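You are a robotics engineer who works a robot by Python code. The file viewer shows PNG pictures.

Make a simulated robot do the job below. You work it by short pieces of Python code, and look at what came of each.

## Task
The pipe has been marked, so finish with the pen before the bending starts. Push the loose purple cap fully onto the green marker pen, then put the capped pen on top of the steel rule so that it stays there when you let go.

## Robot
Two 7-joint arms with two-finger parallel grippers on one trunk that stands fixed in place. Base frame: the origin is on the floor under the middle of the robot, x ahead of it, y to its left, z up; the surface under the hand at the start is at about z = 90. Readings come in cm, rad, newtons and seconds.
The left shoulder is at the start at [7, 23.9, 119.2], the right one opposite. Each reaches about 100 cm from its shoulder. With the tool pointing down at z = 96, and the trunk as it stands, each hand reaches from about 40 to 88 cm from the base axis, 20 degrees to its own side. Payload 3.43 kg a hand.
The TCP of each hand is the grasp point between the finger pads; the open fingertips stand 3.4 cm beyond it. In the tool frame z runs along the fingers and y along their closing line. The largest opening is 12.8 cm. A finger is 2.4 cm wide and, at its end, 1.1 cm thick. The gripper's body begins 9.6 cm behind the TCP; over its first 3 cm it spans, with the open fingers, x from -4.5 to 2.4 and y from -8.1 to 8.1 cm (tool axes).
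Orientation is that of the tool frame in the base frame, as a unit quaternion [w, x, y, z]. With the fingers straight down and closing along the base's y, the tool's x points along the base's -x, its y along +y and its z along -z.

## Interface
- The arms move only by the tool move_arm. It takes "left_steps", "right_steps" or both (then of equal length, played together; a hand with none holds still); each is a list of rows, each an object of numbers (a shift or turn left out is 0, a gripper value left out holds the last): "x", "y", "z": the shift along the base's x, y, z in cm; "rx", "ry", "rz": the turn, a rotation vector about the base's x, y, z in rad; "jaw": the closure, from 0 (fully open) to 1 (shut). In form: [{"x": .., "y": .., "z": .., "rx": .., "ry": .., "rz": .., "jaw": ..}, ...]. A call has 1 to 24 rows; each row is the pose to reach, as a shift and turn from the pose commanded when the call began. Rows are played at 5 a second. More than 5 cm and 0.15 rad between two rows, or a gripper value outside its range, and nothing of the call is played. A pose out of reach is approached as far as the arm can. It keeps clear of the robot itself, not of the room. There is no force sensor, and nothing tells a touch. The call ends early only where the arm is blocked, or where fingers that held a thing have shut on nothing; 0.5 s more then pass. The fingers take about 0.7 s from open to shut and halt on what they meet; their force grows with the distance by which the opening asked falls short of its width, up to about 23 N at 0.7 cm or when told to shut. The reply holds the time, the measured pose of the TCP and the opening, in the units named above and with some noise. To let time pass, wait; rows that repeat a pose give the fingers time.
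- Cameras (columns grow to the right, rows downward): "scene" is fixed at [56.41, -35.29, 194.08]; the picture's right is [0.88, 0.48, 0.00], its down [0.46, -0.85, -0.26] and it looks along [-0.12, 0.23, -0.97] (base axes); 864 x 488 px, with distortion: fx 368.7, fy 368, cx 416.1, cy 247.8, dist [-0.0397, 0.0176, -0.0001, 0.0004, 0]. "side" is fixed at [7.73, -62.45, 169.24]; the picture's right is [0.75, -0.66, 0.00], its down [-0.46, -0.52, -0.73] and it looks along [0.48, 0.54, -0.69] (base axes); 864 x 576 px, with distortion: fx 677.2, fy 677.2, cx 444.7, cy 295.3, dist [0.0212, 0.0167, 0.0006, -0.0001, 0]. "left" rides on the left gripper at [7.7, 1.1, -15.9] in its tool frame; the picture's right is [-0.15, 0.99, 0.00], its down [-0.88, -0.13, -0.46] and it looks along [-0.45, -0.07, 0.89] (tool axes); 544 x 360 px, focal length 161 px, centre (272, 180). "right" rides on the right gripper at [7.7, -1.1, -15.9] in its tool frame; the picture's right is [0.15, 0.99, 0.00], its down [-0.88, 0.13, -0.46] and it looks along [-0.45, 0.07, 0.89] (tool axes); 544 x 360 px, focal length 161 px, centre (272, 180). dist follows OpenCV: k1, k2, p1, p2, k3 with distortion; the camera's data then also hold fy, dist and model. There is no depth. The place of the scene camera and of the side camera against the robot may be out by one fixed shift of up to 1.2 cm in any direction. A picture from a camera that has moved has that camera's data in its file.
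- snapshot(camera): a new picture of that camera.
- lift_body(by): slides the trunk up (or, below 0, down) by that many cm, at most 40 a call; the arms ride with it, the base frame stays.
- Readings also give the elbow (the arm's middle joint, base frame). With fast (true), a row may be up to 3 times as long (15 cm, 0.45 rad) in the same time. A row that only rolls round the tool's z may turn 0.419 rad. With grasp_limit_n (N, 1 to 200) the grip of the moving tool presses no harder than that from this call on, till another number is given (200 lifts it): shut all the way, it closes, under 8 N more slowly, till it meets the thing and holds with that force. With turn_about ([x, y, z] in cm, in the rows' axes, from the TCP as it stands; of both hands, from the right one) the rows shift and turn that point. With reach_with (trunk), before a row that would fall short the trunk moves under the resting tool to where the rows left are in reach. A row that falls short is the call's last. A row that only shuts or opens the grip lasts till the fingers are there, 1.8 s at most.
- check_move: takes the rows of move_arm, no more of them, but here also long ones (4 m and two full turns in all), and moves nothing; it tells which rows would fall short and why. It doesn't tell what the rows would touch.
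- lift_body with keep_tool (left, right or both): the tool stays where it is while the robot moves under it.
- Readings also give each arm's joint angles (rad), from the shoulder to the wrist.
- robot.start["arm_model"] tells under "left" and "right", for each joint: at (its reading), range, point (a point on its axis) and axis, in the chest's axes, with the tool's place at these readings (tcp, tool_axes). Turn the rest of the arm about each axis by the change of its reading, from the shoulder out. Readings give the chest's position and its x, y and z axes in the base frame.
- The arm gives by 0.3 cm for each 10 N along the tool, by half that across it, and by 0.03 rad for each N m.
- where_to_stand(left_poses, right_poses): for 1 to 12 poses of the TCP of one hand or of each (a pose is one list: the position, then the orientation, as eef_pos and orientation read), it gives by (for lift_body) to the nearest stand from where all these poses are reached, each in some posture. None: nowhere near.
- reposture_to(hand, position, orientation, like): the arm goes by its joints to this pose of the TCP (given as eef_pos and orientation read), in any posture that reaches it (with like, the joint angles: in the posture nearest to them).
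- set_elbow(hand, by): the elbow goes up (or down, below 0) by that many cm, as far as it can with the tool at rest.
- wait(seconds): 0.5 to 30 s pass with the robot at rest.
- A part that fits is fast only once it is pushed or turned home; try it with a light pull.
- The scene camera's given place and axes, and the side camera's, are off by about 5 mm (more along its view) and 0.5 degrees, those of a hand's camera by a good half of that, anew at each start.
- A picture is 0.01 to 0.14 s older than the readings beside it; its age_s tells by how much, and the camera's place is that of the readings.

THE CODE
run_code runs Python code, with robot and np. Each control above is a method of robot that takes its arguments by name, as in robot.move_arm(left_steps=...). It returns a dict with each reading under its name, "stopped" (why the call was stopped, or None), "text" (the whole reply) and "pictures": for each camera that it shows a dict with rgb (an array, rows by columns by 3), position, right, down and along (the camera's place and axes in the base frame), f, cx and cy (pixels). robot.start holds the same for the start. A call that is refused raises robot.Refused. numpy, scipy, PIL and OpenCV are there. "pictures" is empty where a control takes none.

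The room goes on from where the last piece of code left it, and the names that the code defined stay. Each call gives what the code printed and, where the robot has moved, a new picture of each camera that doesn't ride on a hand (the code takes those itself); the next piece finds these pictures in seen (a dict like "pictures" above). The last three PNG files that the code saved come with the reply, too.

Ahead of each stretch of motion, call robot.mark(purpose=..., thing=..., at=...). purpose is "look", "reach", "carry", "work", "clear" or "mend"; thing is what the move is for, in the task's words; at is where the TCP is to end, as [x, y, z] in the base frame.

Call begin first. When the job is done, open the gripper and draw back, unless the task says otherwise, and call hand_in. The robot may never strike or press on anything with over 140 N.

Request:
begin()

```text
The code runs in /workdir/runs/start0.
clock: 0.0
left_eef_pos: [55.94, 3.58, 117.13]
left_orientation: [-0.001, 0.0, 1.0, 0.0]
left_finger_gap: 12.81
left_joint angles: [1.765, 0.309, -1.237, 1.667, -1.339, 1.936, -1.71]
left_elbow: [48.0, 33.93, 128.38]
right_eef_pos: [73.11, -7.15, 110.22]
right_orientation: [0.001, 0.0, 1.0, 0.0]
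right_finger_gap: 12.81
right_joint angles: [1.641, 0.195, -1.23, 1.072, -1.688, 1.911, -2.276]
right_elbow: [49.1, -29.37, 123.3]
trunk travel left (down, up): [-67.2, 26.8]
chest position: [0.61, 0.06, 119.29]
chest axes: [[1.0, 0.0, -0.005], [0.0, 1.0, -0.0001], [0.005, 0.0001, 1.0]]
at 0 s; pictures: scene, side
```

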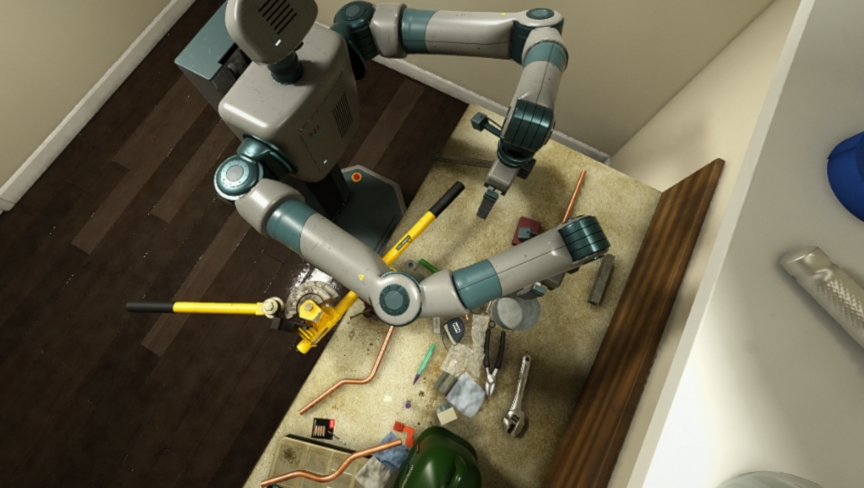

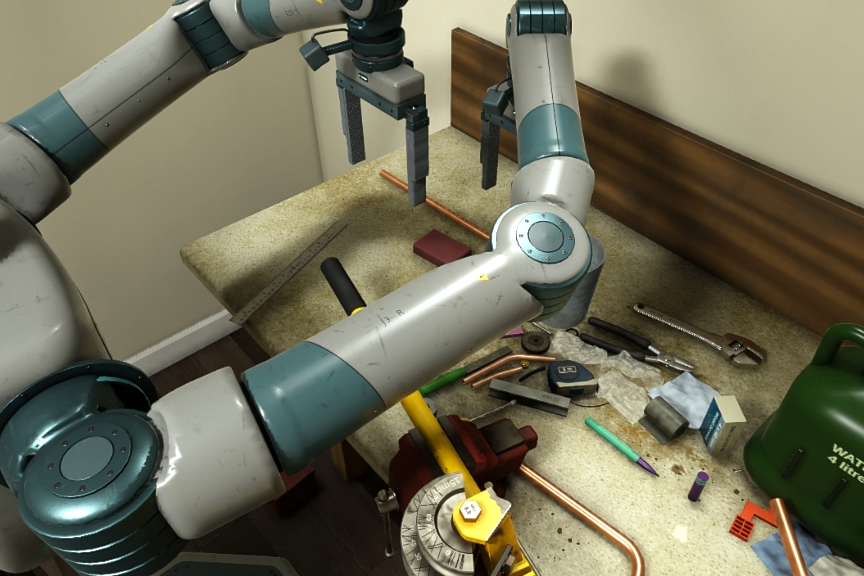

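```python
import cv2, json
from PIL import Image
S=robot.start
print(S.keys())
for k,v in S.items():
    if k not in('pictures','text'): print(k,v)
P=S['pictures']
for c in P: print(c,{k:v for k,v in P[c].items() if k!='rgb'})
def crop(p,box,sc,name):
    im=Image.fromarray(p['rgb'] if isinstance(p,dict) else p).crop(box)
    im=im.resize((int(im.width*sc),int(im.height*sc)),Image.LANCZOS); im.save(name)
crop(P['side'],(560,380,760,540),6,'a.png')
crop(P['scene'],(360,320,480,440),8,'b.png')
crop(P['side'],(170,180,410,350),5,'c.png')
```

```text
dict_keys(['stopped', 'text', 'clock', 'left_eef_pos', 'left_orientation', 'left_finger_gap', 'left_joint angles', 'left_elbow', 'right_eef_pos', 'right_orientation', 'right_finger_gap', 'right_joint angles', 'right_elbow', 'trunk travel left (down, up)', 'chest position', 'chest axes', 'pictures', 'arm_model'])
stopped None
clock 0.0
left_eef_pos [55.94, 3.58, 117.13]
left_orientation [-0.001, 0.0, 1.0, 0.0]
left_finger_gap 12.81
left_joint angles [1.765, 0.309, -1.237, 1.667, -1.339, 1.936, -1.71]
left_elbow [48.0, 33.93, 128.38]
right_eef_pos [73.11, -7.15, 110.22]
right_orientation [0.001, 0.0, 1.0, 0.0]
right_finger_gap 12.81
right_joint angles [1.641, 0.195, -1.23, 1.072, -1.688, 1.911, -2.276]
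right_elbow [49.1, -29.37, 123.3]
trunk travel left (down, up) [-67.2, 26.8]
chest position [0.61, 0.06, 119.29]
chest axes [[1.0, 0.0, -0.005], [0.0, 1.0, -0.0001], [0.005, 0.0001, 1.0]]
arm_model {'left': {'at': [1.76505, 0.30805, -1.23814, 1.66592, -1.33884, 1.93505, -1.71007], 'range': [[-1.15192, 2.96706], [-0.40143, 2.56563], [-2.56563, 2.56563], [0.03491, 2.51327], [-2.86234, 2.86234], [-2.00713, 2.00713], [-3.00197, 3.00197]], 'point': [[6.4, 16.32, 0.07], [6.4, 23.94, 0.07], [18.4, 27.83, 2.49], [47.12, 33.99, 9.38], [51.58, 24.73, 13.96], [54.48, 3.54, 22.14], [54.53, 3.55, 16.64]], 'axis': [[0.0, -1.0, -0.0001], [-0.1979, -0.0001, 0.9802], [-0.9341, -0.3032, -0.1886], [0.2842, -0.3112, -0.9069], [-0.1265, 0.9254, -0.3572], [0.9903, 0.1389, 0.0091], [-0.0092, -0.0003, 1.0]], 'slides': [False, False, False, False, False, False, False], 'tcp': [54.7, 3.55, -1.46], 'tool_axes': [[-1.0, -0.0001, -0.0092], [-0.0001, 1.0, 0.0003], [0.0092, 0.0003, -1.0]]}, 'right': {'at': [1.64043, 0.196, -1.23046, 1.07128, -1.68704, 1.91114, -2.27539], 'range': [[-1.15192, 2.96706], [-0.40143, 2.56563], [-2.56563, 2.56563], [0.03491, 2.51327], [-2.86234, 2.86234], [-2.00713, 2.00713], [-3.00197, 3.00197]], 'point': [[6.4, -16.34, 0.07], [6.4, -23.95, 0.07], [18.97, -26.45, 1.01], [48.82, -29.27, 4.33], [57.92, -23.54, 7.66], [71.82, -7.1, 15.42], [71.87, -7.1, 9.92]], 'axis': [[0.0, -1.0, -0.0001], [0.0746, 0.0001, -0.9972], [0.9781, -0.1947, 0.0732], [-0.1351, -0.3275, 0.9351], [0.6074, 0.7183, 0.3393], [-0.7619, 0.6476, -0.0072], [0.0093, -0.0002, -1.0]], 'slides': [False, False, False, False, False, False, False], 'tcp': [72.04, -7.1, -8.18], 'tool_axes': [[-1.0, -0.0002, -0.0093], [-0.0002, 1.0, -0.0002], [0.0093, -0.0002, -1.0]]}}
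scene {'position': array([ 56.41, -35.29, 194.08]), 'right': array([0.8791, 0.4766, 0.    ]), 'down': array([ 0.4607, -0.8498, -0.2561]), 'along': array([-0.122 ,  0.2251, -0.9667]), 'f': 368.7, 'cx': 416.1, 'cy': 247.8, 'fy': 368.0, 'dist': array([-0.0397,  0.0176, -0.0001,  0.0004,  0.    ]), 'model': 'radial', 'age_s': 0.017}
right {'position': array([ 65.57,  -8.06, 125.99]), 'right': array([-1.463e-01,  9.892e-01, -9.000e-04]), 'down': array([0.8812, 0.1307, 0.4544]), 'along': array([ 0.4496,  0.0657, -0.8908]), 'f': 161.0, 'cx': 272.0, 'cy': 180.0, 'age_s': 0.029}
left {'position': array([ 48.23,   4.7 , 132.98]), 'right': array([ 0.1476,  0.989 , -0.0017]), 'down': array([ 0.8811, -0.1308,  0.4545]), 'along': array([ 0.4493, -0.0685, -0.8908]), 'f': 161.0, 'cx': 272.0, 'cy': 180.0, 'age_s': 0.038}
side {'position': array([  7.73, -62.45, 169.24]), 'right': array([ 0.7486, -0.663 ,  0.    ]), 'down': array([-0.4562, -0.5151, -0.7256]), 'along': array([ 0.4811,  0.5432, -0.6881]), 'f': 677.2, 'cx': 444.7, 'cy': 295.3, 'fy': 677.2, 'dist': array([ 0.0212,  0.0167,  0.0006, -0.0001,  0.    ]), 'model': 'radial', 'age_s': 0.019}
at 0 s; pictures: a.png, b.png, c.png
```

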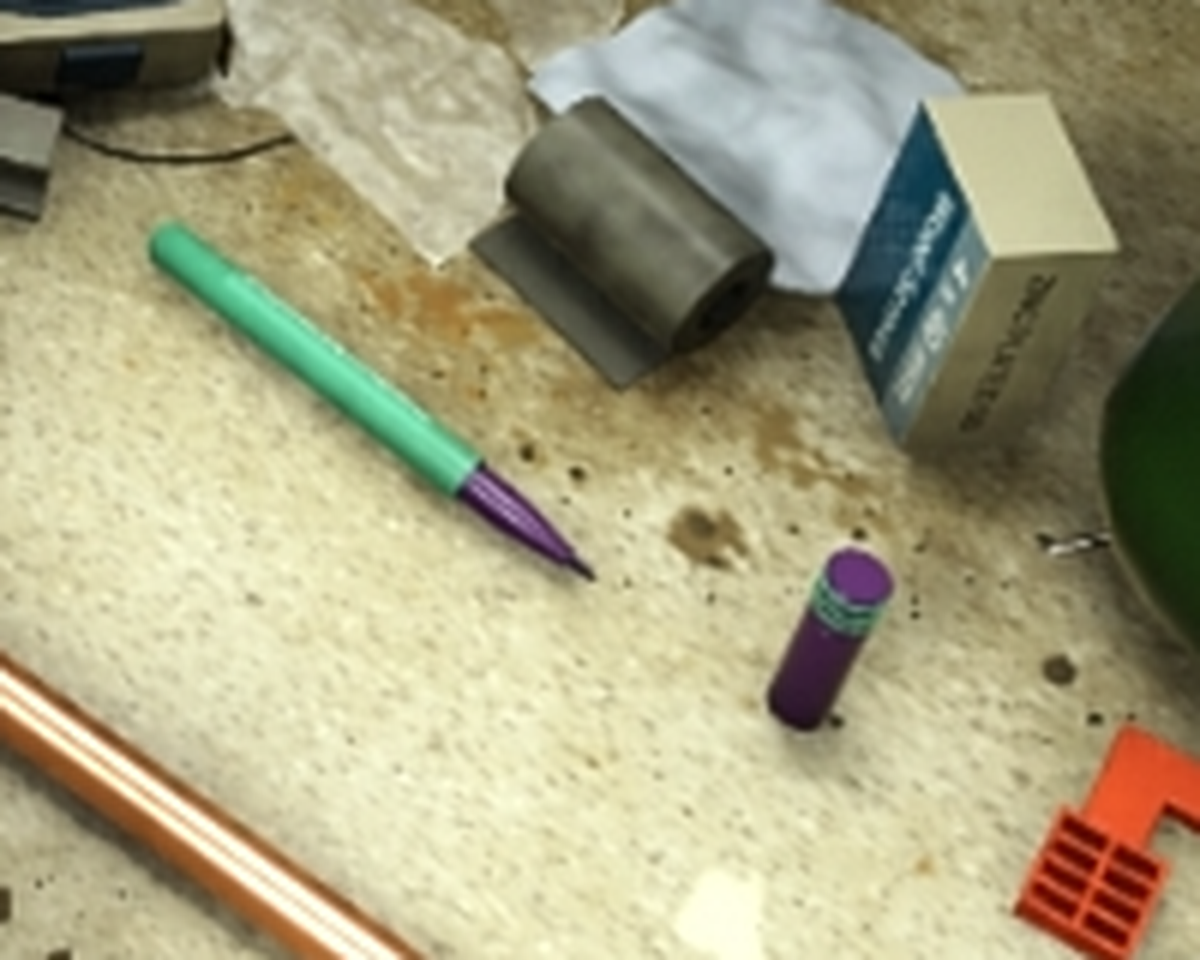

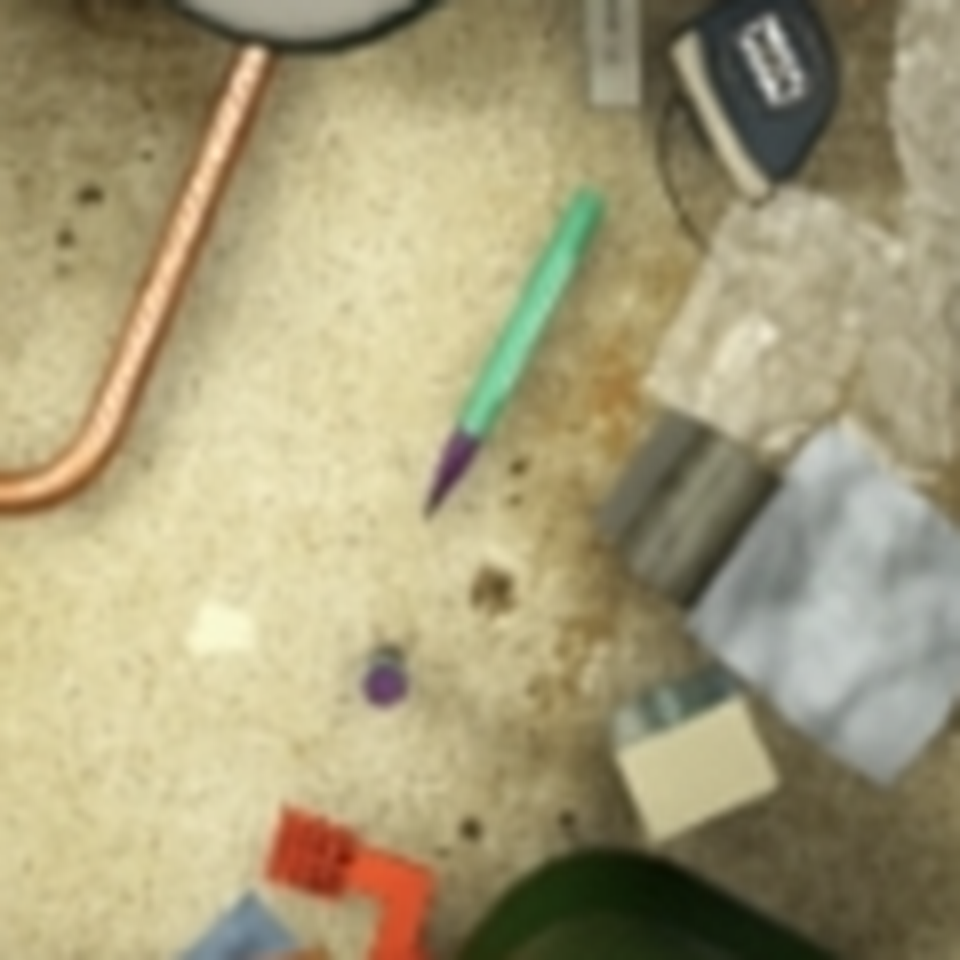

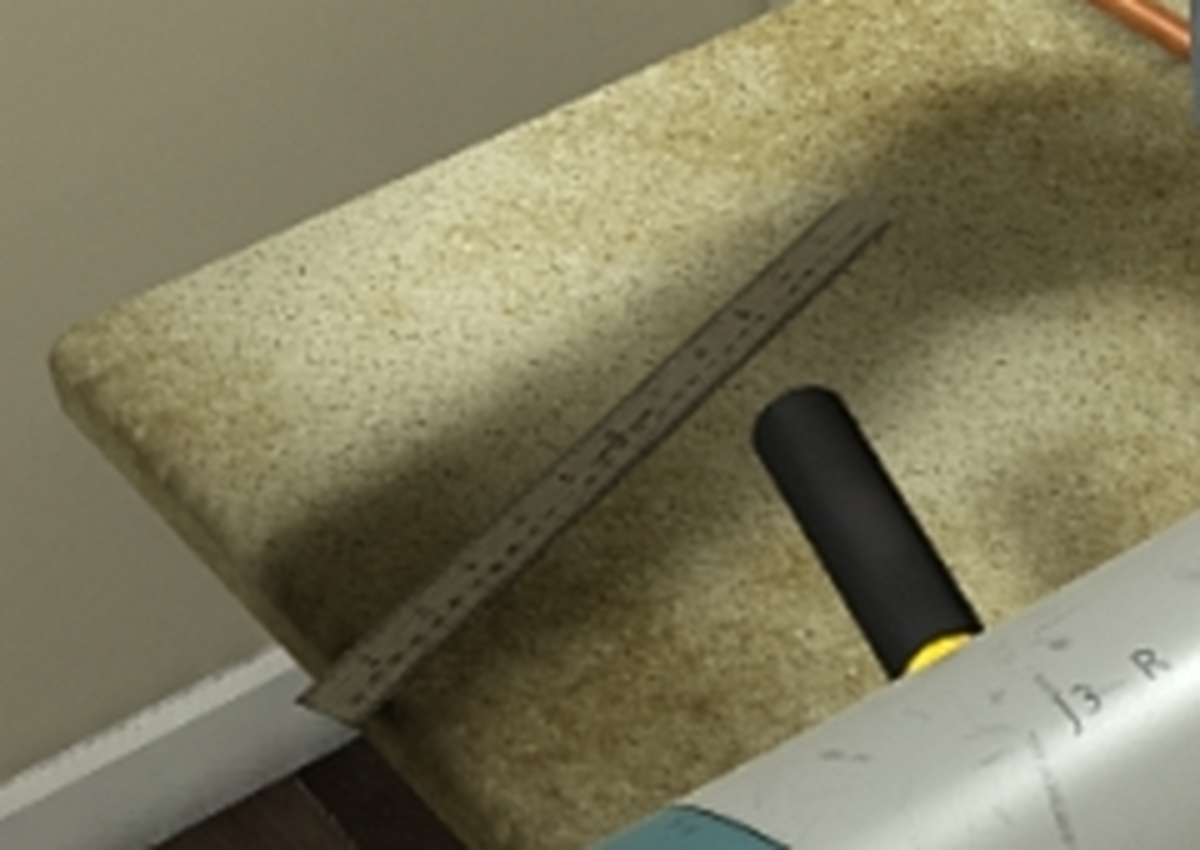

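```python
from scipy.spatial.transform import Rotation as Rot
np.set_printoptions(precision=3,suppress=True)
def ray(p,u,v):
    K=np.array([[p['f'],0,p['cx']],[0,p.get('fy',p['f']),p['cy']],[0,0,1]])
    d=p.get('dist',None)
    x,y=cv2.undistortPoints(np.array([[[u,v]]],float),K,None if d is None else np.array(d))[0,0]
    r=p['right']*x+p['down']*y+p['along']
    return np.array(p['position'],float),r/np.linalg.norm(r)
def onz(p,u,v,z):
    o,r=ray(p,u,v); return o+r*(z-o[2])/r[2]
def tri(*obs):
    A=np.zeros((3,3));b=np.zeros(3);rs=[]
    for p,u,v in obs:
        o,r=ray(p,u,v);M=np.eye(3)-np.outer(r,r);A+=M;b+=M@o;rs.append((o,M))
    X=np.linalg.solve(A,b); return X,[round(float(np.linalg.norm(M@(X-o))),2) for o,M in rs]
def proj(p,X):
    X=np.atleast_2d(np.array(X,float))-p['position']
    c=np.stack([X@p['right'],X@p['down'],X@p['along']],1)
    K=np.array([[p['f'],0,p['cx']],[0,p.get('fy',p['f']),p['cy']],[0,0,1]])
    d=p.get('dist',np.zeros(5))
    return cv2.projectPoints(c,np.zeros(3),np.zeros(3),K,np.array(d,float))[0][:,0]
sd,sc=P['side'],P['scene']
A=lambda x,y:(sd,560+x/6-.5,380+y/6-.5)
B=lambda x,y:(sc,360+x/8-.5,320+y/8-.5)
print('tail',tri(A(163,238),B(592,192)))
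print('shoulder',tri(A(472,478),B(468,432)))
print('tip',tri(A(595,578),B(427,519)))
print('captop',tri(A(860,575),B(385,685)))
print('spot',tri(A(705,535),B(492,590)))
print('spot',tri(A(527,452),B(518,467)))
print('spot',tri(A(1058,668),B(470,829)))
print('cap base',onz(*A(797,708),90))
for q in [(300,700),(355,725),(845,198),(895,215)]:
    print(onz(sd,170+q[0]/5,180+q[1]/5,90))
crop(P['left'],(0,0,544,360),2.5,'a.png');crop(P['right'],(0,0,544,360),2.5,'b.png');crop(P['scene'],(240,90,680,488),3,'c.png')
```

```text
tail (array([ 60.424, -32.805,  91.174]), [0.12, 0.12])
shoulder (array([ 60.401, -41.602,  91.379]), [0.08, 0.08])
tip (array([ 60.558, -44.748,  91.022]), [0.14, 0.14])
captop (array([ 61.582, -49.297,  95.606]), [0.14, 0.14])
spot (array([ 63.501, -45.672,  90.715]), [0.09, 0.09])
spot (array([ 62.416, -41.817,  90.604]), [0.06, 0.06])
spot (array([ 66.357, -52.498,  90.753]), [0.11, 0.11])
cap base [ 61.929 -49.356  90.   ]
[32.992 18.977 90.   ]
[33.763 16.774 90.   ]
[61.943 29.469 90.   ]
[62.756 27.319 90.   ]
at 0 s; pictures: a.png, b.png, c.png
```

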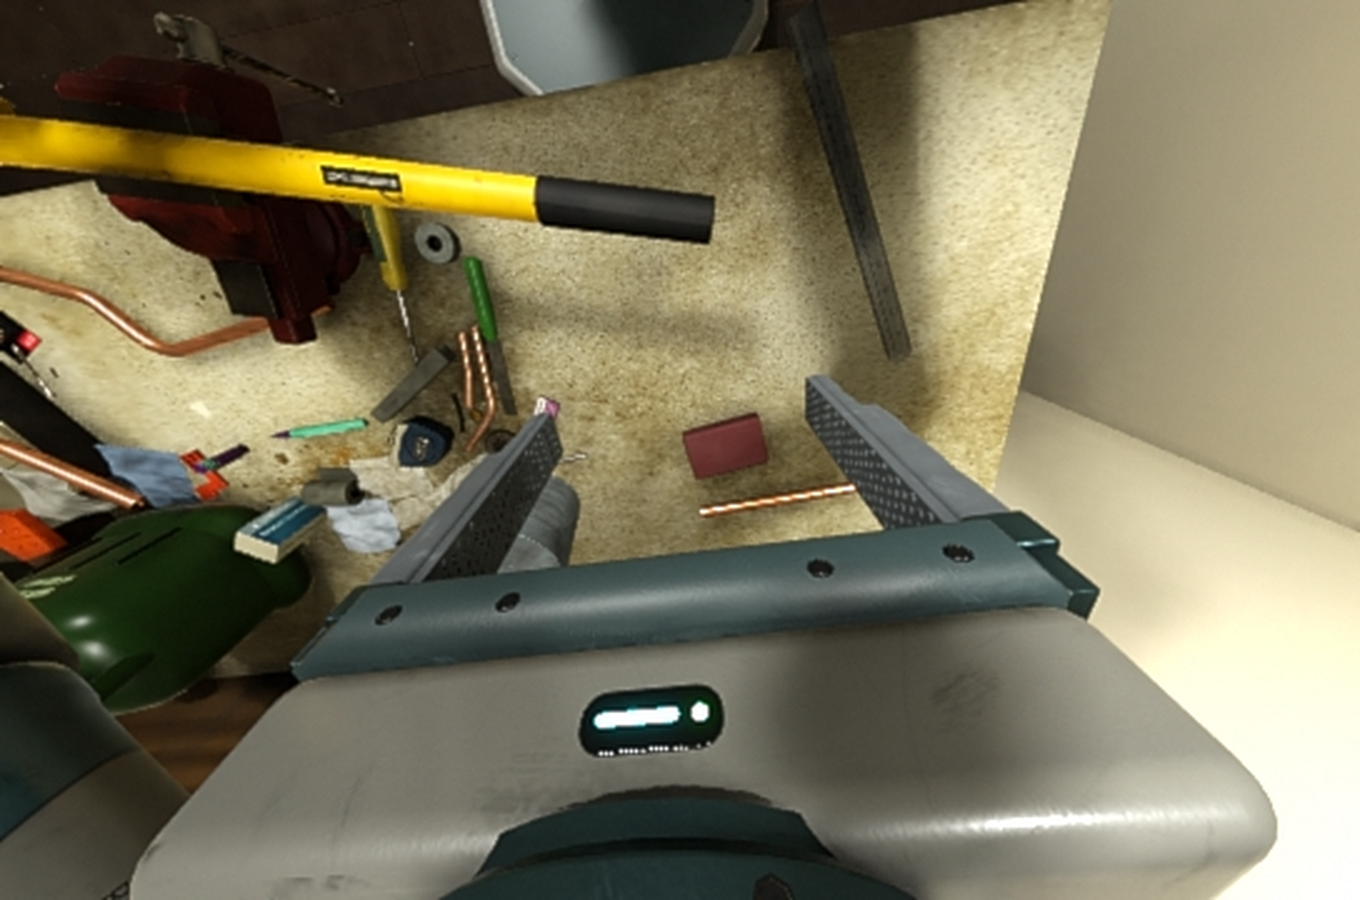

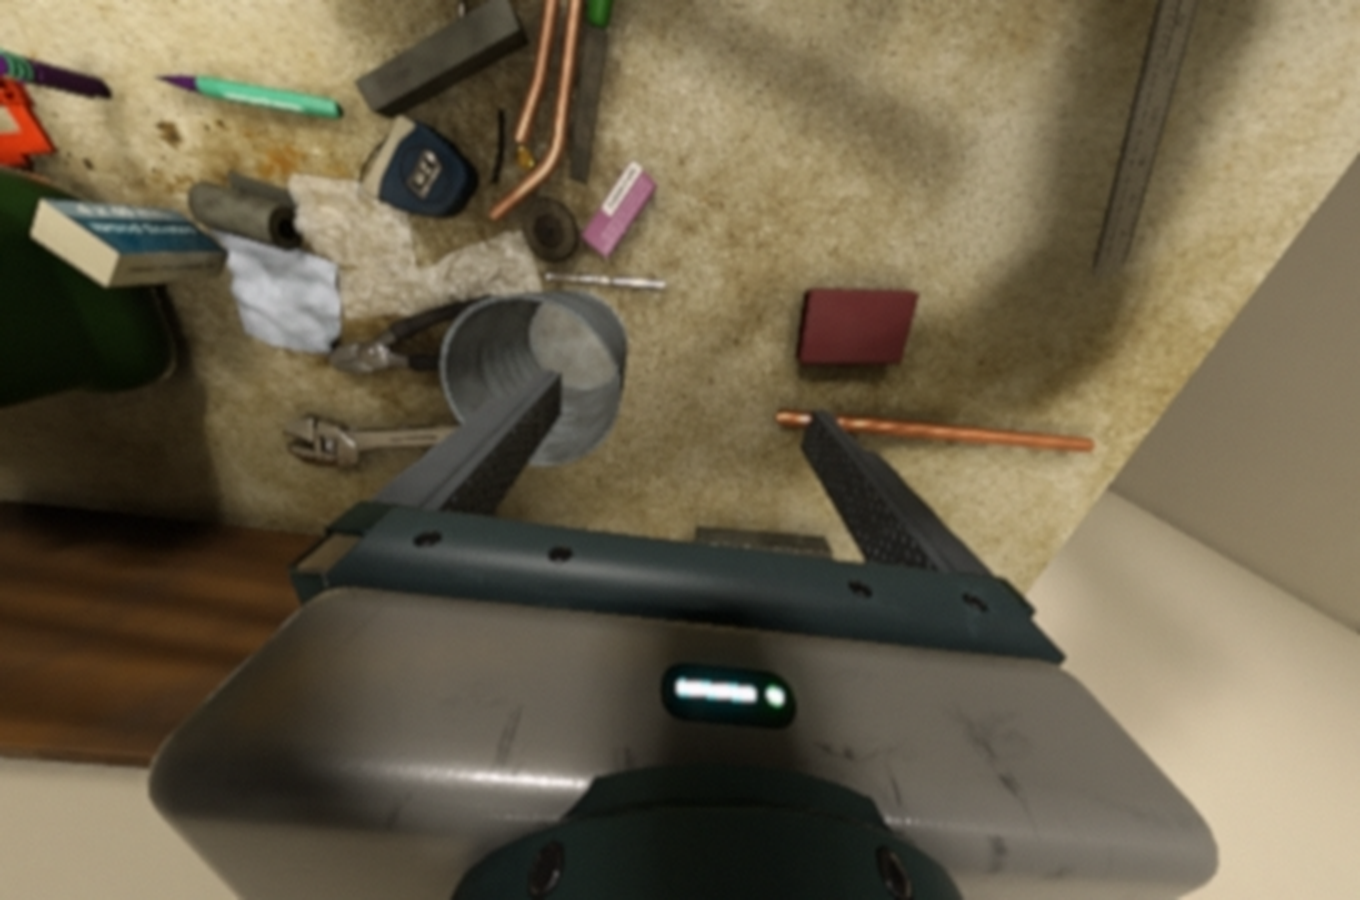

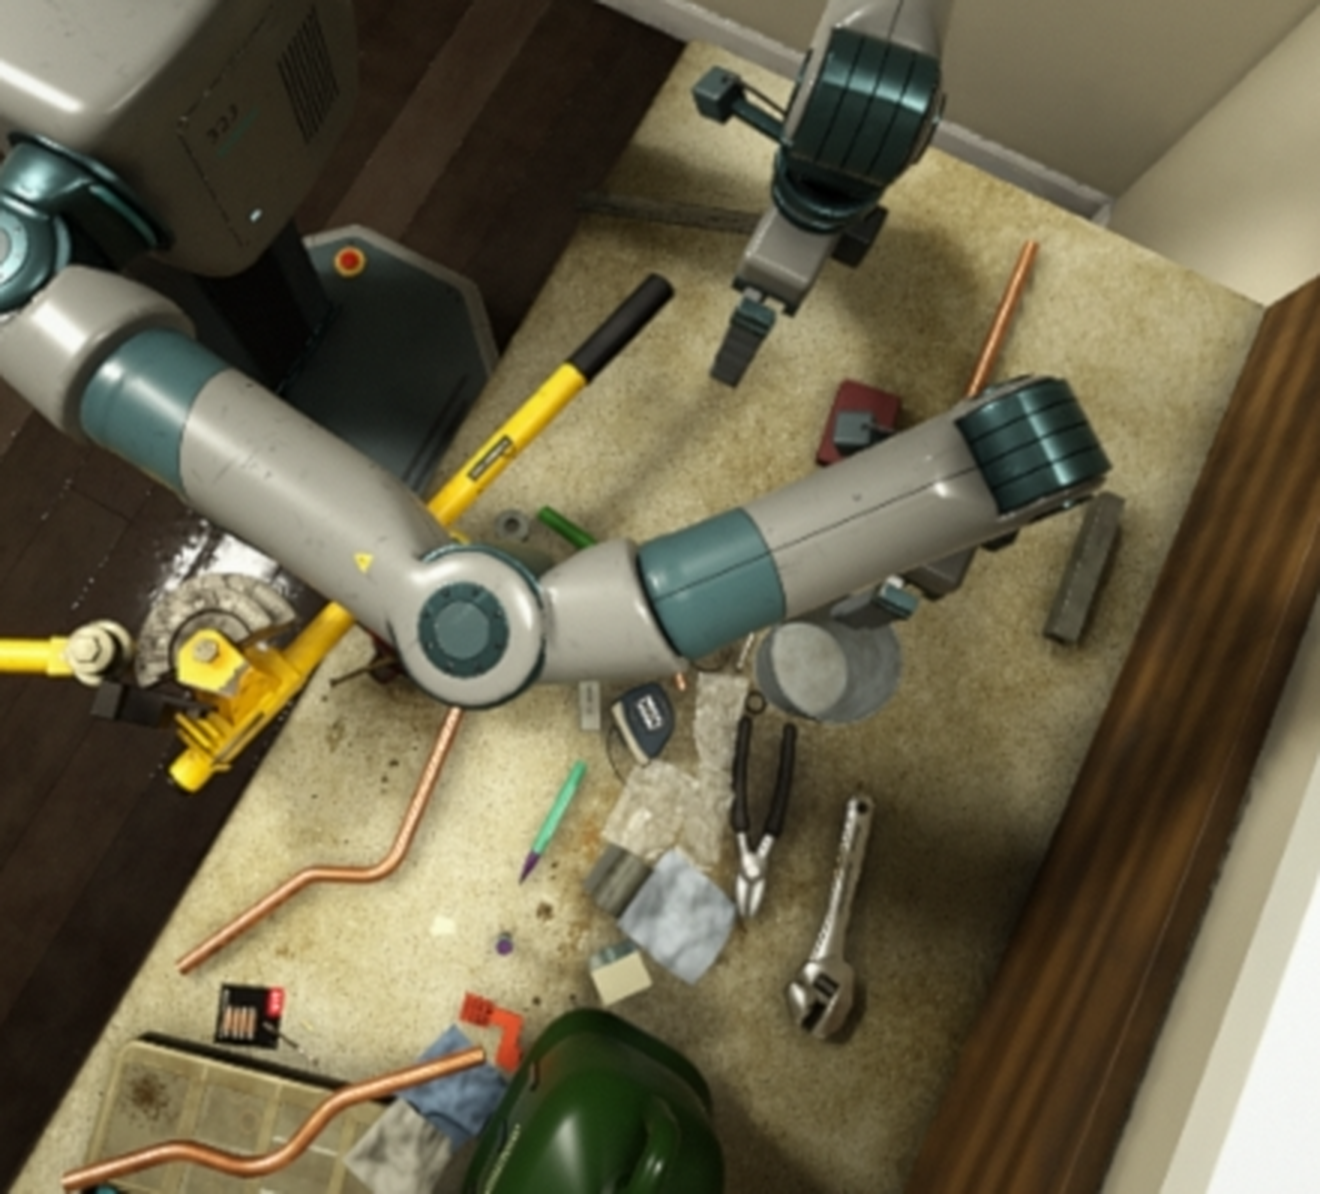

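```python
L0,R0=P['left'],P['right']
C=lambda x,y:(sc,240+x/3-.5,90+y/3-.5)
Lc=lambda x,y:(L0,x/2.5-.5,y/2.5-.5)
Rc=lambda x,y:(R0,x/2.5-.5,y/2.5-.5)
print('handle end',tri(C(663,285),(sd,329,263),Lc(712,220)))
print('handle black start',tri(C(578,374),Lc(538,198)))
print('bolt top',tri(C(206,651),(sd,471,511)))
print('tail',tri(Lc(368,423),Rc(342,110)), 'tip',tri(Lc(272,436),Rc(158,78)))
print('tail all',tri(Lc(368,423),Rc(342,110),A(163,238),B(592,192)))
print('pipe end',tri(Lc(700,512),Rc(777,418)))
print('box top',tri(A(1117,250),B(655,842)),tri(A(922,100),B(735,697)),tri(A(1047,95),B(780,785)),tri(A(990,255),B(615,752)))
def quat(R): 
    q=Rot.from_matrix(R).as_quat(); return [q[3],q[0],q[1],q[2]]
def mat(q): return Rot.from_quat([q[1],q[2],q[3],q[0]]).as_matrix()
Rx=lambda d:Rot.from_euler('x',d,degrees=True).as_matrix()
Ry=lambda d:Rot.from_euler('y',d,degrees=True).as_matrix()
Rz=lambda d:Rot.from_euler('z',d,degrees=True).as_matrix()
RD=np.diag([-1.,1,-1])
cmd={'left':(np.array(S['left_eef_pos']),RD.copy()),'right':(np.array(S['right_eef_pos']),RD.copy())}
def row(h,p,R,jaw=None):
    d=np.array(p)-cmd[h][0]; r=Rot.from_matrix(R@cmd[h][1].T).as_rotvec()
    o=dict(x=float(d[0]),y=float(d[1]),z=float(d[2]),rx=float(r[0]),ry=float(r[1]),rz=float(r[2]))
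    if jaw is not None:o['jaw']=float(jaw)
    return o
for th in (10,15,20,25,30):
  for yaw in (90,-90):
    R=Rx(-th)@Rz(yaw)@RD
    p=np.array([60.4,-35.5,90.6])-R[:,2]*3.3
    r=robot.where_to_stand(left_poses=[list(p)+quat(R)])
    print(th,yaw,r['text'])
r=robot.check_move(right_steps=[row('right',[61.6,-49.3,110],RD),row('right',[61.6,-49.3,96],RD)])
print(r)
```

```text
handle end (array([ 46.729,   7.299, 102.093]), [0.24, 0.51, 0.48])
handle black start (array([ 44.211,  -3.977, 102.799]), [0.03, 0.03])
bolt top (array([ 31.036, -39.666, 110.446]), [0.15, 0.15])
tail (array([ 60.66 , -32.441,  91.202]), [0.36, 0.36]) tip (array([ 60.666, -44.737,  90.624]), [0.35, 0.35])
tail all (array([ 60.601, -32.72 ,  90.887]), [0.34, 0.41, 0.11, 0.23])
pipe end (array([78.209,  2.655, 91.341]), [0.15, 0.15])
box top (array([ 70.723, -48.939,  98.02 ]), [0.08, 0.08]) (array([ 70.916, -44.098,  98.291]), [0.07, 0.07]) (array([ 73.311, -45.727,  98.021]), [0.09, 0.09]) (array([ 68.472, -47.263,  98.156]), [0.1, 0.1])
10 90 by: None
10 -90 by: None
15 90 by: None
15 -90 by: None
20 90 by: None
20 -90 by: None
25 90 by: 0.0
25 -90 by: 0.0
30 90 by: 0.0
30 -90 by: 0.0
{'stopped': None, 'text': 'every row is in reach', 'every row is in reach': '', 'pictures': {}}
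at 0 s; pictures: scene, side
```

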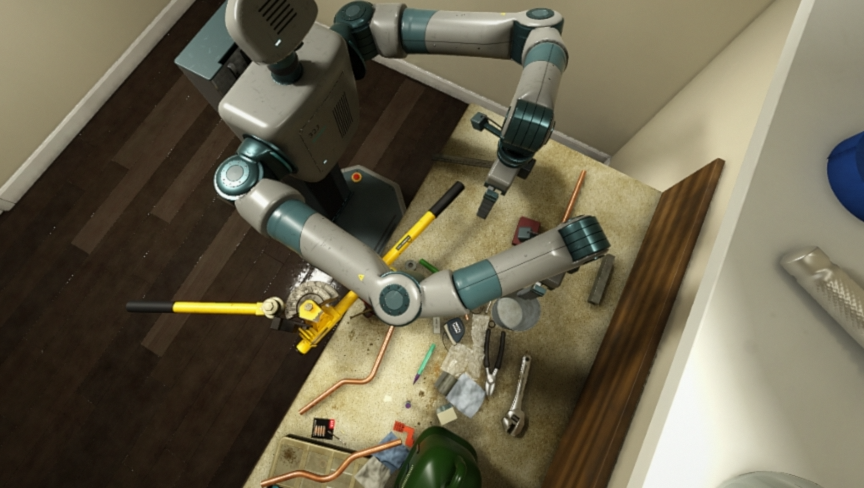

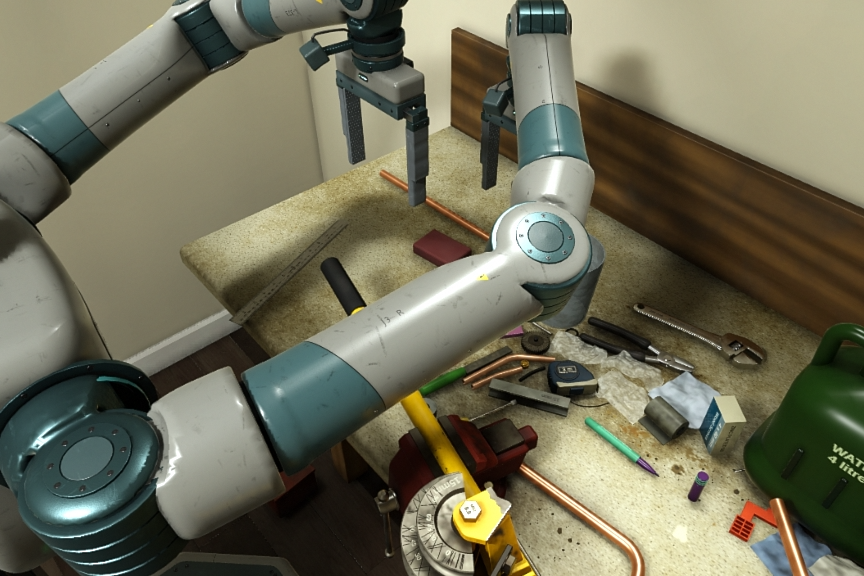

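```python
from scipy.optimize import least_squares
AM=S['arm_model']
CH=(np.array(S['chest position']),np.array(S['chest axes']).T)
def fk(h,q,ch=None):
    m=AM[h]; cp,cR=ch or CH
    R=np.eye(3);t=np.zeros(3);pts=[]
    for i in range(7):
        p=np.array(m['point'][i]);a=np.array(m['axis'][i]);a=a/np.linalg.norm(a)
        pts.append(cp+cR@(R@p+t))
        Ri=Rot.from_rotvec(a*(q[i]-m['at'][i])).as_matrix()
        t=R@(p-Ri@p)+t;R=R@Ri
    return cp+cR@(R@np.array(m['tcp'])+t),cR@R@np.array(m['tool_axes']).T,np.array(pts)
def ik(h,p,R,q0,w=0.3):
    rg=np.array(AM[h]['range']);q0=np.clip(q0,rg[:,0]+.021,rg[:,1]-.021)
    def f(q):
        pp,RR,_=fk(h,q); return np.r_[pp-p,30*Rot.from_matrix(RR@R.T).as_rotvec(),w*(q-q0)]
    s=least_squares(f,q0,bounds=(rg[:,0]+.02,rg[:,1]-.02)); return s.x,np.linalg.norm(s.fun[:6])
def follow(h,q,poses,n=8):
    p0,R0_,_=fk(h,q)
    for p,R in poses:
        rv=Rot.from_matrix(R@R0_.T).as_rotvec();em=0
        for s in np.linspace(0,1,n+1)[1:]:
            q,e=ik(h,p0+(np.array(p)-p0)*s,Rot.from_rotvec(rv*s).as_matrix()@R0_,q);em=max(e,em)
        pts=fk(h,q)[2];print(h,np.array(p),'q',q,'err',round(e,2),round(em,2),'elbow',pts[3].round(),'wrist',pts[5].round())
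        p0,R0_=np.array(p),R
    return q
ql,qr=np.array(S['left_joint angles']),np.array(S['right_joint angles'])
for yaw in (90,-90):
    print(yaw)
    R=Rx(-27)@Rz(yaw)@RD
    p=np.array([60.4,-35.5,90.6])-R[:,2]*3.3
    follow('left',ql,[(p+[0,4,8],R),(p,R),([58,-10,112],R),([55,20,112],Rz(110)@R),([50,24,94],Rz(110)@R)])
    print(robot.check_move(left_steps=[row('left',p+[0,4,8],R),row('left',p,R)])['text'])
follow('right',qr,[([61.6,-49.3,110],RD),([61.6,-49.3,96],RD),([58,-45,115],RD),([58,-25,110],Rx(90)@RD)])
```

```text
90
left [ 60.4   -30.002 101.54 ] q [ 1.507 -0.214 -1.36   1.099 -1.601  1.288 -0.286] err 0.0 0.0 elbow [ 48.  12. 117.] wrist [ 60. -19. 123.]
left [ 60.4   -34.002  93.54 ] q [ 1.404 -0.323 -1.422  0.926 -1.655  1.192 -0.368] err 0.0 0.0 elbow [ 46.   7. 113.] wrist [ 60. -23. 115.]
left [ 58 -10 112] q [ 1.602  0.244 -1.238  1.626 -1.439  1.444 -0.166] err 0.0 0.0 elbow [ 49.  31. 122.] wrist [ 58.   1. 133.]
left [ 55  20 112] q [ 1.742  0.701 -1.351  2.209 -1.733  1.882  1.784] err 0.0 0.0 elbow [ 41.  49. 126.] wrist [ 45.  16. 133.]
left [50 24 94] q [ 1.426  0.851 -1.552  2.444 -2.146  1.749  1.897] err 0.0 0.0 elbow [ 37.  54. 115.] wrist [ 40.  20. 115.]
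left hand would fall short: row 1, 2 (row 1: the arm would meet the other arm; short by 21.2 cm and 0.925 rad; another posture of the arm reaches the last pose; with reach_with the robot looks for a place from which the rows are in reach)
-90
left [ 60.4   -30.002 101.54 ] q [ 1.719 -0.129 -1.702  1.419 -1.571  0.942 -2.982] err 6.67 6.67 elbow [ 49.  15. 125.] wrist [ 53. -18. 121.]
left [ 60.4   -34.002  93.54 ] q [ 1.676 -0.244 -1.88   1.303 -1.571  0.766 -2.982] err 6.75 6.75 elbow [ 48.  11. 123.] wrist [ 53. -21. 114.]
left [ 58 -10 112] q [ 1.604  0.254 -1.24   1.815 -1.571  1.427 -2.982] err 6.19 6.28 elbow [ 49.  32. 122.] wrist [ 52.  -0. 133.]
left [ 55  20 112] q [ 1.662  0.684 -1.249  2.209 -1.759  1.959 -1.372] err 0.0 0.65 elbow [ 42.  49. 124.] wrist [ 45.  16. 133.]
left [50 24 94] q [ 1.337  0.847 -1.445  2.444 -2.161  1.809 -1.285] err 0.0 0.0 elbow [ 37.  54. 113.] wrist [ 40.  20. 115.]
left hand would fall short: row 1, 2 (row 1: the arm would meet the other arm; short by 10.2 cm and 0.436 rad; another posture of the arm reaches the last pose; with reach_with the robot looks for a place from which the rows are in reach)
right [ 61.6 -49.3 110. ] q [ 1.557  1.02  -1.144  1.45  -1.632  1.982 -2.725] err 0.0 0.0 elbow [ 32. -59. 120.] wrist [ 62. -49. 134.]
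right [ 61.6 -49.3  96. ] q [ 1.328  1.07  -1.197  1.523 -1.696  1.723 -2.72 ] err 0.0 0.0 elbow [ 30. -60. 115.] wrist [ 62. -49. 120.]
right [ 58 -45 115] q [ 1.757  1.043 -1.311  1.596 -1.458  1.987 -2.553] err 0.0 0.0 elbow [ 31. -59. 125.] wrist [ 58. -45. 139.]
right [ 58 -25 110] q [ 0.877  1.052 -0.815  1.637 -0.384  1.14  -2.982] err 0.0 0.0 elbow [ 26. -60. 106.] wrist [ 58. -49. 110.]
at 0 s; pictures: scene, side
```

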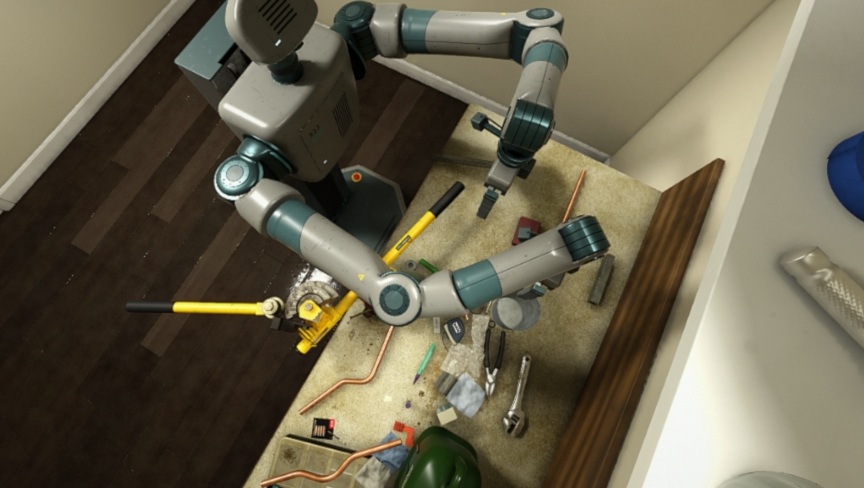

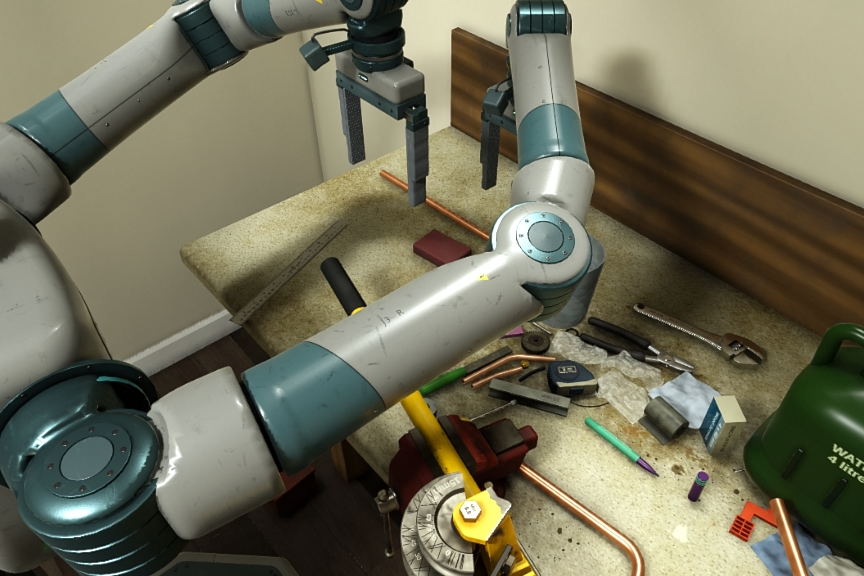

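```python
CH0=CH
for up in (8,12):
    CH=(CH0[0]+[0,0,up],CH0[1]);print('up',up)
    R=Rx(-26)@Rz(90)@RD
    p=np.array([60.4,-35.5,90.9])-R[:,2]*3.4
    follow('left',ql,[(p+[0,4,8],R),(p,R),([58,-15,114],Rx(-30)@R),([55,20,112],Rz(110)@R),([50,24,94],Rz(110)@R)])
    Rr=Rz(-90)@RD
    follow('right',qr,[([61.6,-49.3,110],Rr),([61.6,-49.3,96],Rr),([58,-45,120],Rx(60)@Rr),([58,-30,118],Rx(60)@Rr)])
CH=CH0
def handpts(p,R):
    b=[[x,y,z] for x in(-4.5,2.4) for y in(-8.1,8.1) for z in(-9.6,-17)]
    return np.array(p)+np.array(b)@R.T
out=[]
for cam,box,s in((sc,(330,340,530,488),5),(sd,(560,250,864,576),3)):
    im=np.array(Image.fromarray(cam['rgb']).crop(box).resize(((box[2]-box[0])*s,(box[3]-box[1])*s),Image.LANCZOS))
    uv=(proj(cam,handpts([61.6,-49.3,96],Rz(-90)@RD))+.5-box[:2])*s
    cv2.polylines(im,[cv2.convexHull(uv.astype(np.int32))],True,(255,0,0),2)
    out.append(im)
Image.fromarray(out[0]).save('a.png');Image.fromarray(out[1]).save('b.png')
def avg(c,n=6):
    ps=[robot.snapshot(camera=c)['pictures'][c] for i in range(n)]
    p=dict(ps[0]);p['f32']=np.mean([q['rgb'].astype(np.float32) for q in ps],0);p['rgb']=p['f32'].round().astype(np.uint8)
    for k in('position','right','down','along'):p[k]=np.mean([q[k] for q in ps],0)
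    return p
r=robot.snapshot(camera='left');print(r.keys(),r['text'])
```

```text
up 8
left [ 60.4   -30.01  101.956] q [ 1.391 -0.22  -1.396  1.082 -1.692  1.241 -0.313] err 0.0 0.0 elbow [ 48.  12. 121.] wrist [ 60. -20. 123.]
left [ 60.4   -34.01   93.956] q [ 1.288 -0.351 -1.447  0.841 -1.73   1.139 -0.435] err 0.0 0.0 elbow [ 45.   6. 117.] wrist [ 60. -24. 115.]
left [ 58 -15 114] q [ 1.249  0.311 -1.123  1.748 -1.582  1.003 -0.281] err 0.0 0.0 elbow [ 47.  34. 115.] wrist [ 58.   5. 127.]
left [ 55  20 112] q [ 1.417  0.68  -1.189  2.259 -1.949  1.987  1.753] err 0.0 0.0 elbow [ 42.  49. 123.] wrist [ 45.  16. 133.]
left [50 24 94] q [ 1.084  0.84  -1.402  2.378 -2.383  1.771  1.777] err 0.0 0.0 elbow [ 35.  54. 113.] wrist [ 40.  20. 115.]
right [ 61.6 -49.3 110. ] q [ 1.389  1.051 -1.118  1.509 -1.683  1.858 -1.149] err 0.0 0.0 elbow [ 31. -60. 124.] wrist [ 62. -49. 134.]
right [ 61.6 -49.3  96. ] q [ 1.173  1.055 -1.178  1.502 -1.766  1.599 -1.164] err 0.0 0.0 elbow [ 29. -60. 119.] wrist [ 62. -49. 120.]
right [ 58 -45 120] q [ 1.186  1.16  -0.825  1.258 -0.777  1.73  -1.295] err 0.0 0.0 elbow [ 26. -62. 122.] wrist [ 58. -65. 132.]
right [ 58 -30 118] q [ 1.124  1.101 -0.857  1.633 -0.828  1.381 -1.075] err 0.0 0.0 elbow [ 27. -61. 120.] wrist [ 58. -50. 130.]
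up 12
left [ 60.4   -30.01  101.956] q [ 1.327 -0.224 -1.411  1.061 -1.737  1.207 -0.338] err 0.0 0.0 elbow [ 47.  11. 122.] wrist [ 60. -20. 123.]
left [ 60.4   -34.01   93.956] q [ 1.225 -0.37  -1.452  0.776 -1.762  1.1   -0.488] err 0.0 0.0 elbow [ 44.   6. 119.] wrist [ 60. -24. 115.]
left [ 58 -15 114] q [ 1.186  0.316 -1.143  1.742 -1.617  0.972 -0.323] err 0.0 0.0 elbow [ 46.  35. 117.] wrist [ 58.   5. 127.]
left [ 55  20 112] q [ 1.301  0.677 -1.175  2.271 -2.061  1.987  1.729] err 0.0 0.0 elbow [ 41.  49. 123.] wrist [ 45.  16. 133.]
left [50 24 94] q [ 0.972  0.832 -1.388  2.331 -2.492  1.734  1.739] err 0.0 0.0 elbow [ 33.  53. 114.] wrist [ 40.  20. 115.]
right [ 61.6 -49.3 110. ] q [ 1.32   1.059 -1.127  1.521 -1.707  1.786 -1.15 ] err 0.0 0.0 elbow [ 30. -60. 127.] wrist [ 62. -49. 134.]
right [ 61.6 -49.3  96. ] q [ 1.113  1.04  -1.188  1.474 -1.794  1.531 -1.176] err 0.0 0.0 elbow [ 29. -59. 122.] wrist [ 62. -49. 120.]
right [ 58 -45 120] q [ 1.107  1.166 -0.829  1.266 -0.781  1.688 -1.365] err 0.0 0.0 elbow [ 25. -62. 125.] wrist [ 58. -65. 132.]
right [ 58 -30 118] q [ 1.05   1.104 -0.865  1.634 -0.843  1.343 -1.141] err 0.0 0.0 elbow [ 27. -61. 122.] wrist [ 58. -50. 130.]
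dict_keys(['stopped', 'text', 'taken', 'pictures']) taken
at 0 s; pictures: a.png, b.png
```

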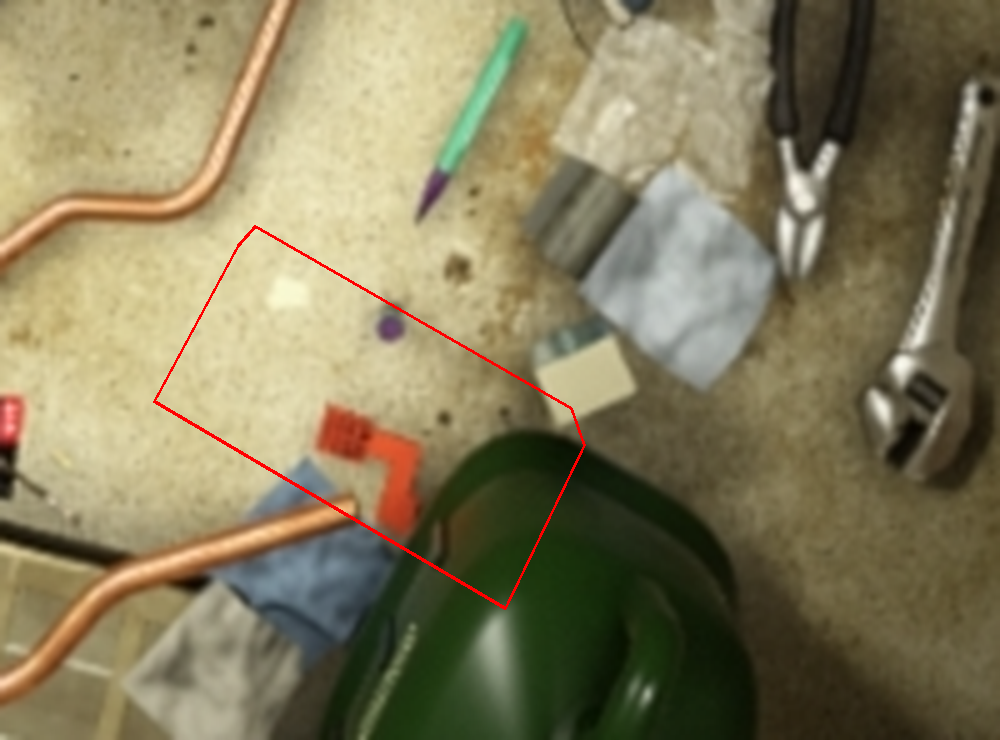

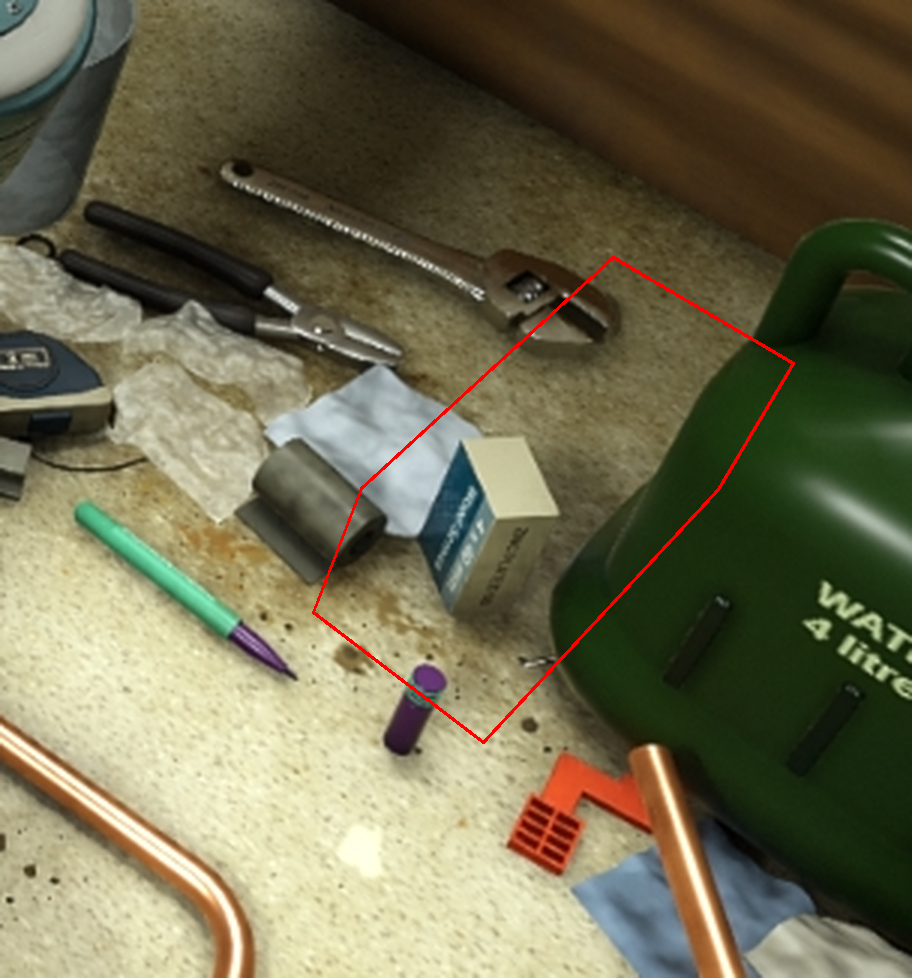

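```python
from scipy.interpolate import CubicSpline, PchipInterpolator
V={}
for c in('left','right','scene','side'): V[c+'0']=avg(c,5)
jaw={'left':0.,'right':0.}
def path(h,wps,n,j=None,ease=True,ts=None):
    # smooth rows through waypoints [(p,R),...]
    ps=[cmd[h][0]]+[np.array(w[0],float) for w in wps];Rs=[cmd[h][1]]+[w[1] for w in wps]
    rv=[Rot.from_matrix(R@Rs[0].T).as_rotvec() for R in Rs]
    if ts is None:
        d=[max(np.linalg.norm(ps[i+1]-ps[i])/5,Rot.from_matrix(Rs[i+1]@Rs[i].T).magnitude()/.15,1e-3) for i in range(len(wps))]
        ts=np.r_[0,np.cumsum(d)]/sum(d)
    f=PchipInterpolator(ts,np.c_[ps,rv])
    v=np.ones(n)
    if ease and n>=4:
        v[0]=v[-1]=.4
        if n>=7:v[1]=v[-2]=.75
    s=np.cumsum(v)/v.sum();rows=[]
    for k in s:
        x=f(min(k,1.));rows.append(row(h,x[:3],Rot.from_rotvec(x[3:]).as_matrix()@Rs[0],None if j is None else jaw[h]+(j-jaw[h])*min(1,k*1.3)))
    return rows
def maxstep(rows):
    a=np.array([[0]*6]+[[r.get(k,0) for k in('x','y','z','rx','ry','rz')] for r in rows],float)
    R=Rot.from_rotvec(a[:,3:]);return np.linalg.norm(np.diff(a[:,:3],axis=0),axis=1).max().round(2),(R[1:]*R[:-1].inv()).magnitude().max().round(3)
last=S;LOG=[]
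def report(r):
    global last;last=r;LOG.append({k:v for k,v in r.items() if k!='pictures'})
    print('stopped',r['stopped'],'clock',r.get('clock'),'chest',r.get('chest position'))
    for h in('left','right'):
        print(h,r[h+'_eef_pos'],'err',np.array(r[h+'_eef_pos'])-cmd[h][0],Rot.from_matrix(mat(r[h+'_orientation'])@cmd[h][1].T).as_rotvec(),'gap',r[h+'_finger_gap'],'elbow',r[h+'_elbow'],r[h+'_joint angles'])
def go(left=None,right=None,**kw):
    a={}
    if left:a['left_steps']=left
    if right:a['right_steps']=right
    r=robot.move_arm(**a,**kw)
    for h,rows in(('left',left),('right',right)):
        if rows:
            e=rows[-1]
            cmd[h]=(cmd[h][0]+[e.get(k,0) for k in'xyz'],Rot.from_rotvec([e.get(k,0) for k in('rx','ry','rz')]).as_matrix()@cmd[h][1])
            for x in rows:
                if 'jaw' in x:jaw[h]=x['jaw']
    report(r)
    if r['stopped']:print(r['text'])
    return r
RC=Rz(-50)@RD
robot.mark(purpose='reach',thing='purple cap',at=[61.6,-49.3,103.5])
r=robot.lift_body(by=8)
for h in cmd:cmd[h]=(cmd[h][0]+[0,0,8],cmd[h][1])
report(r)
for c in('left','right'): V[c+'1']=avg(c,5)
rows=path('right',[([63,-42,112],Rz(-45)@RD),([61.6,-49.3,103.5],RC)],16,j=0.65)
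print(maxstep(rows));c=robot.check_move(right_steps=rows);print(c['text'])
if 'every row' in c['text']:
    go(right=rows)
    V['right2']=avg('right',6);crop(V['right2'],(0,0,544,360),2.5,'a.png')
```

```text
stopped None clock 1.6 chest [0.75, -0.06, 126.98]
left [55.93, 3.66, 125.04] err [-0.01  0.08 -0.09] [0.    0.002 0.   ] gap 12.81 elbow [47.67, 34.21, 136.18] [1.766, 0.309, -1.239, 1.665, -1.337, 1.936, -1.71]
right [73.28, -7.18, 118.11] err [ 0.17 -0.03 -0.11] [0.    0.004 0.002] gap 12.81 elbow [49.4, -29.42, 131.18] [1.642, 0.195, -1.236, 1.068, -1.682, 1.909, -2.278]
(np.float64(3.9), np.float64(0.097))
every row is in reach
stopped None clock 6.1 chest [0.55, -0.12, 127.01]
left [55.82, 3.44, 125.1] err [-0.12 -0.14 -0.03] [0.002 0.002 0.   ] gap 12.81 elbow [47.67, 34.21, 136.18] [1.766, 0.309, -1.237, 1.662, -1.337, 1.936, -1.714]
right [61.45, -49.16, 103.6] err [-0.15  0.14  0.1 ] [ 0.003  0.001 -0.001] gap 4.51 elbow [29.09, -60.57, 126.21] [1.529, 1.103, -1.499, 1.553, -1.59, 1.602, -1.819]
at 6 s; pictures: scene, side, a.png
```

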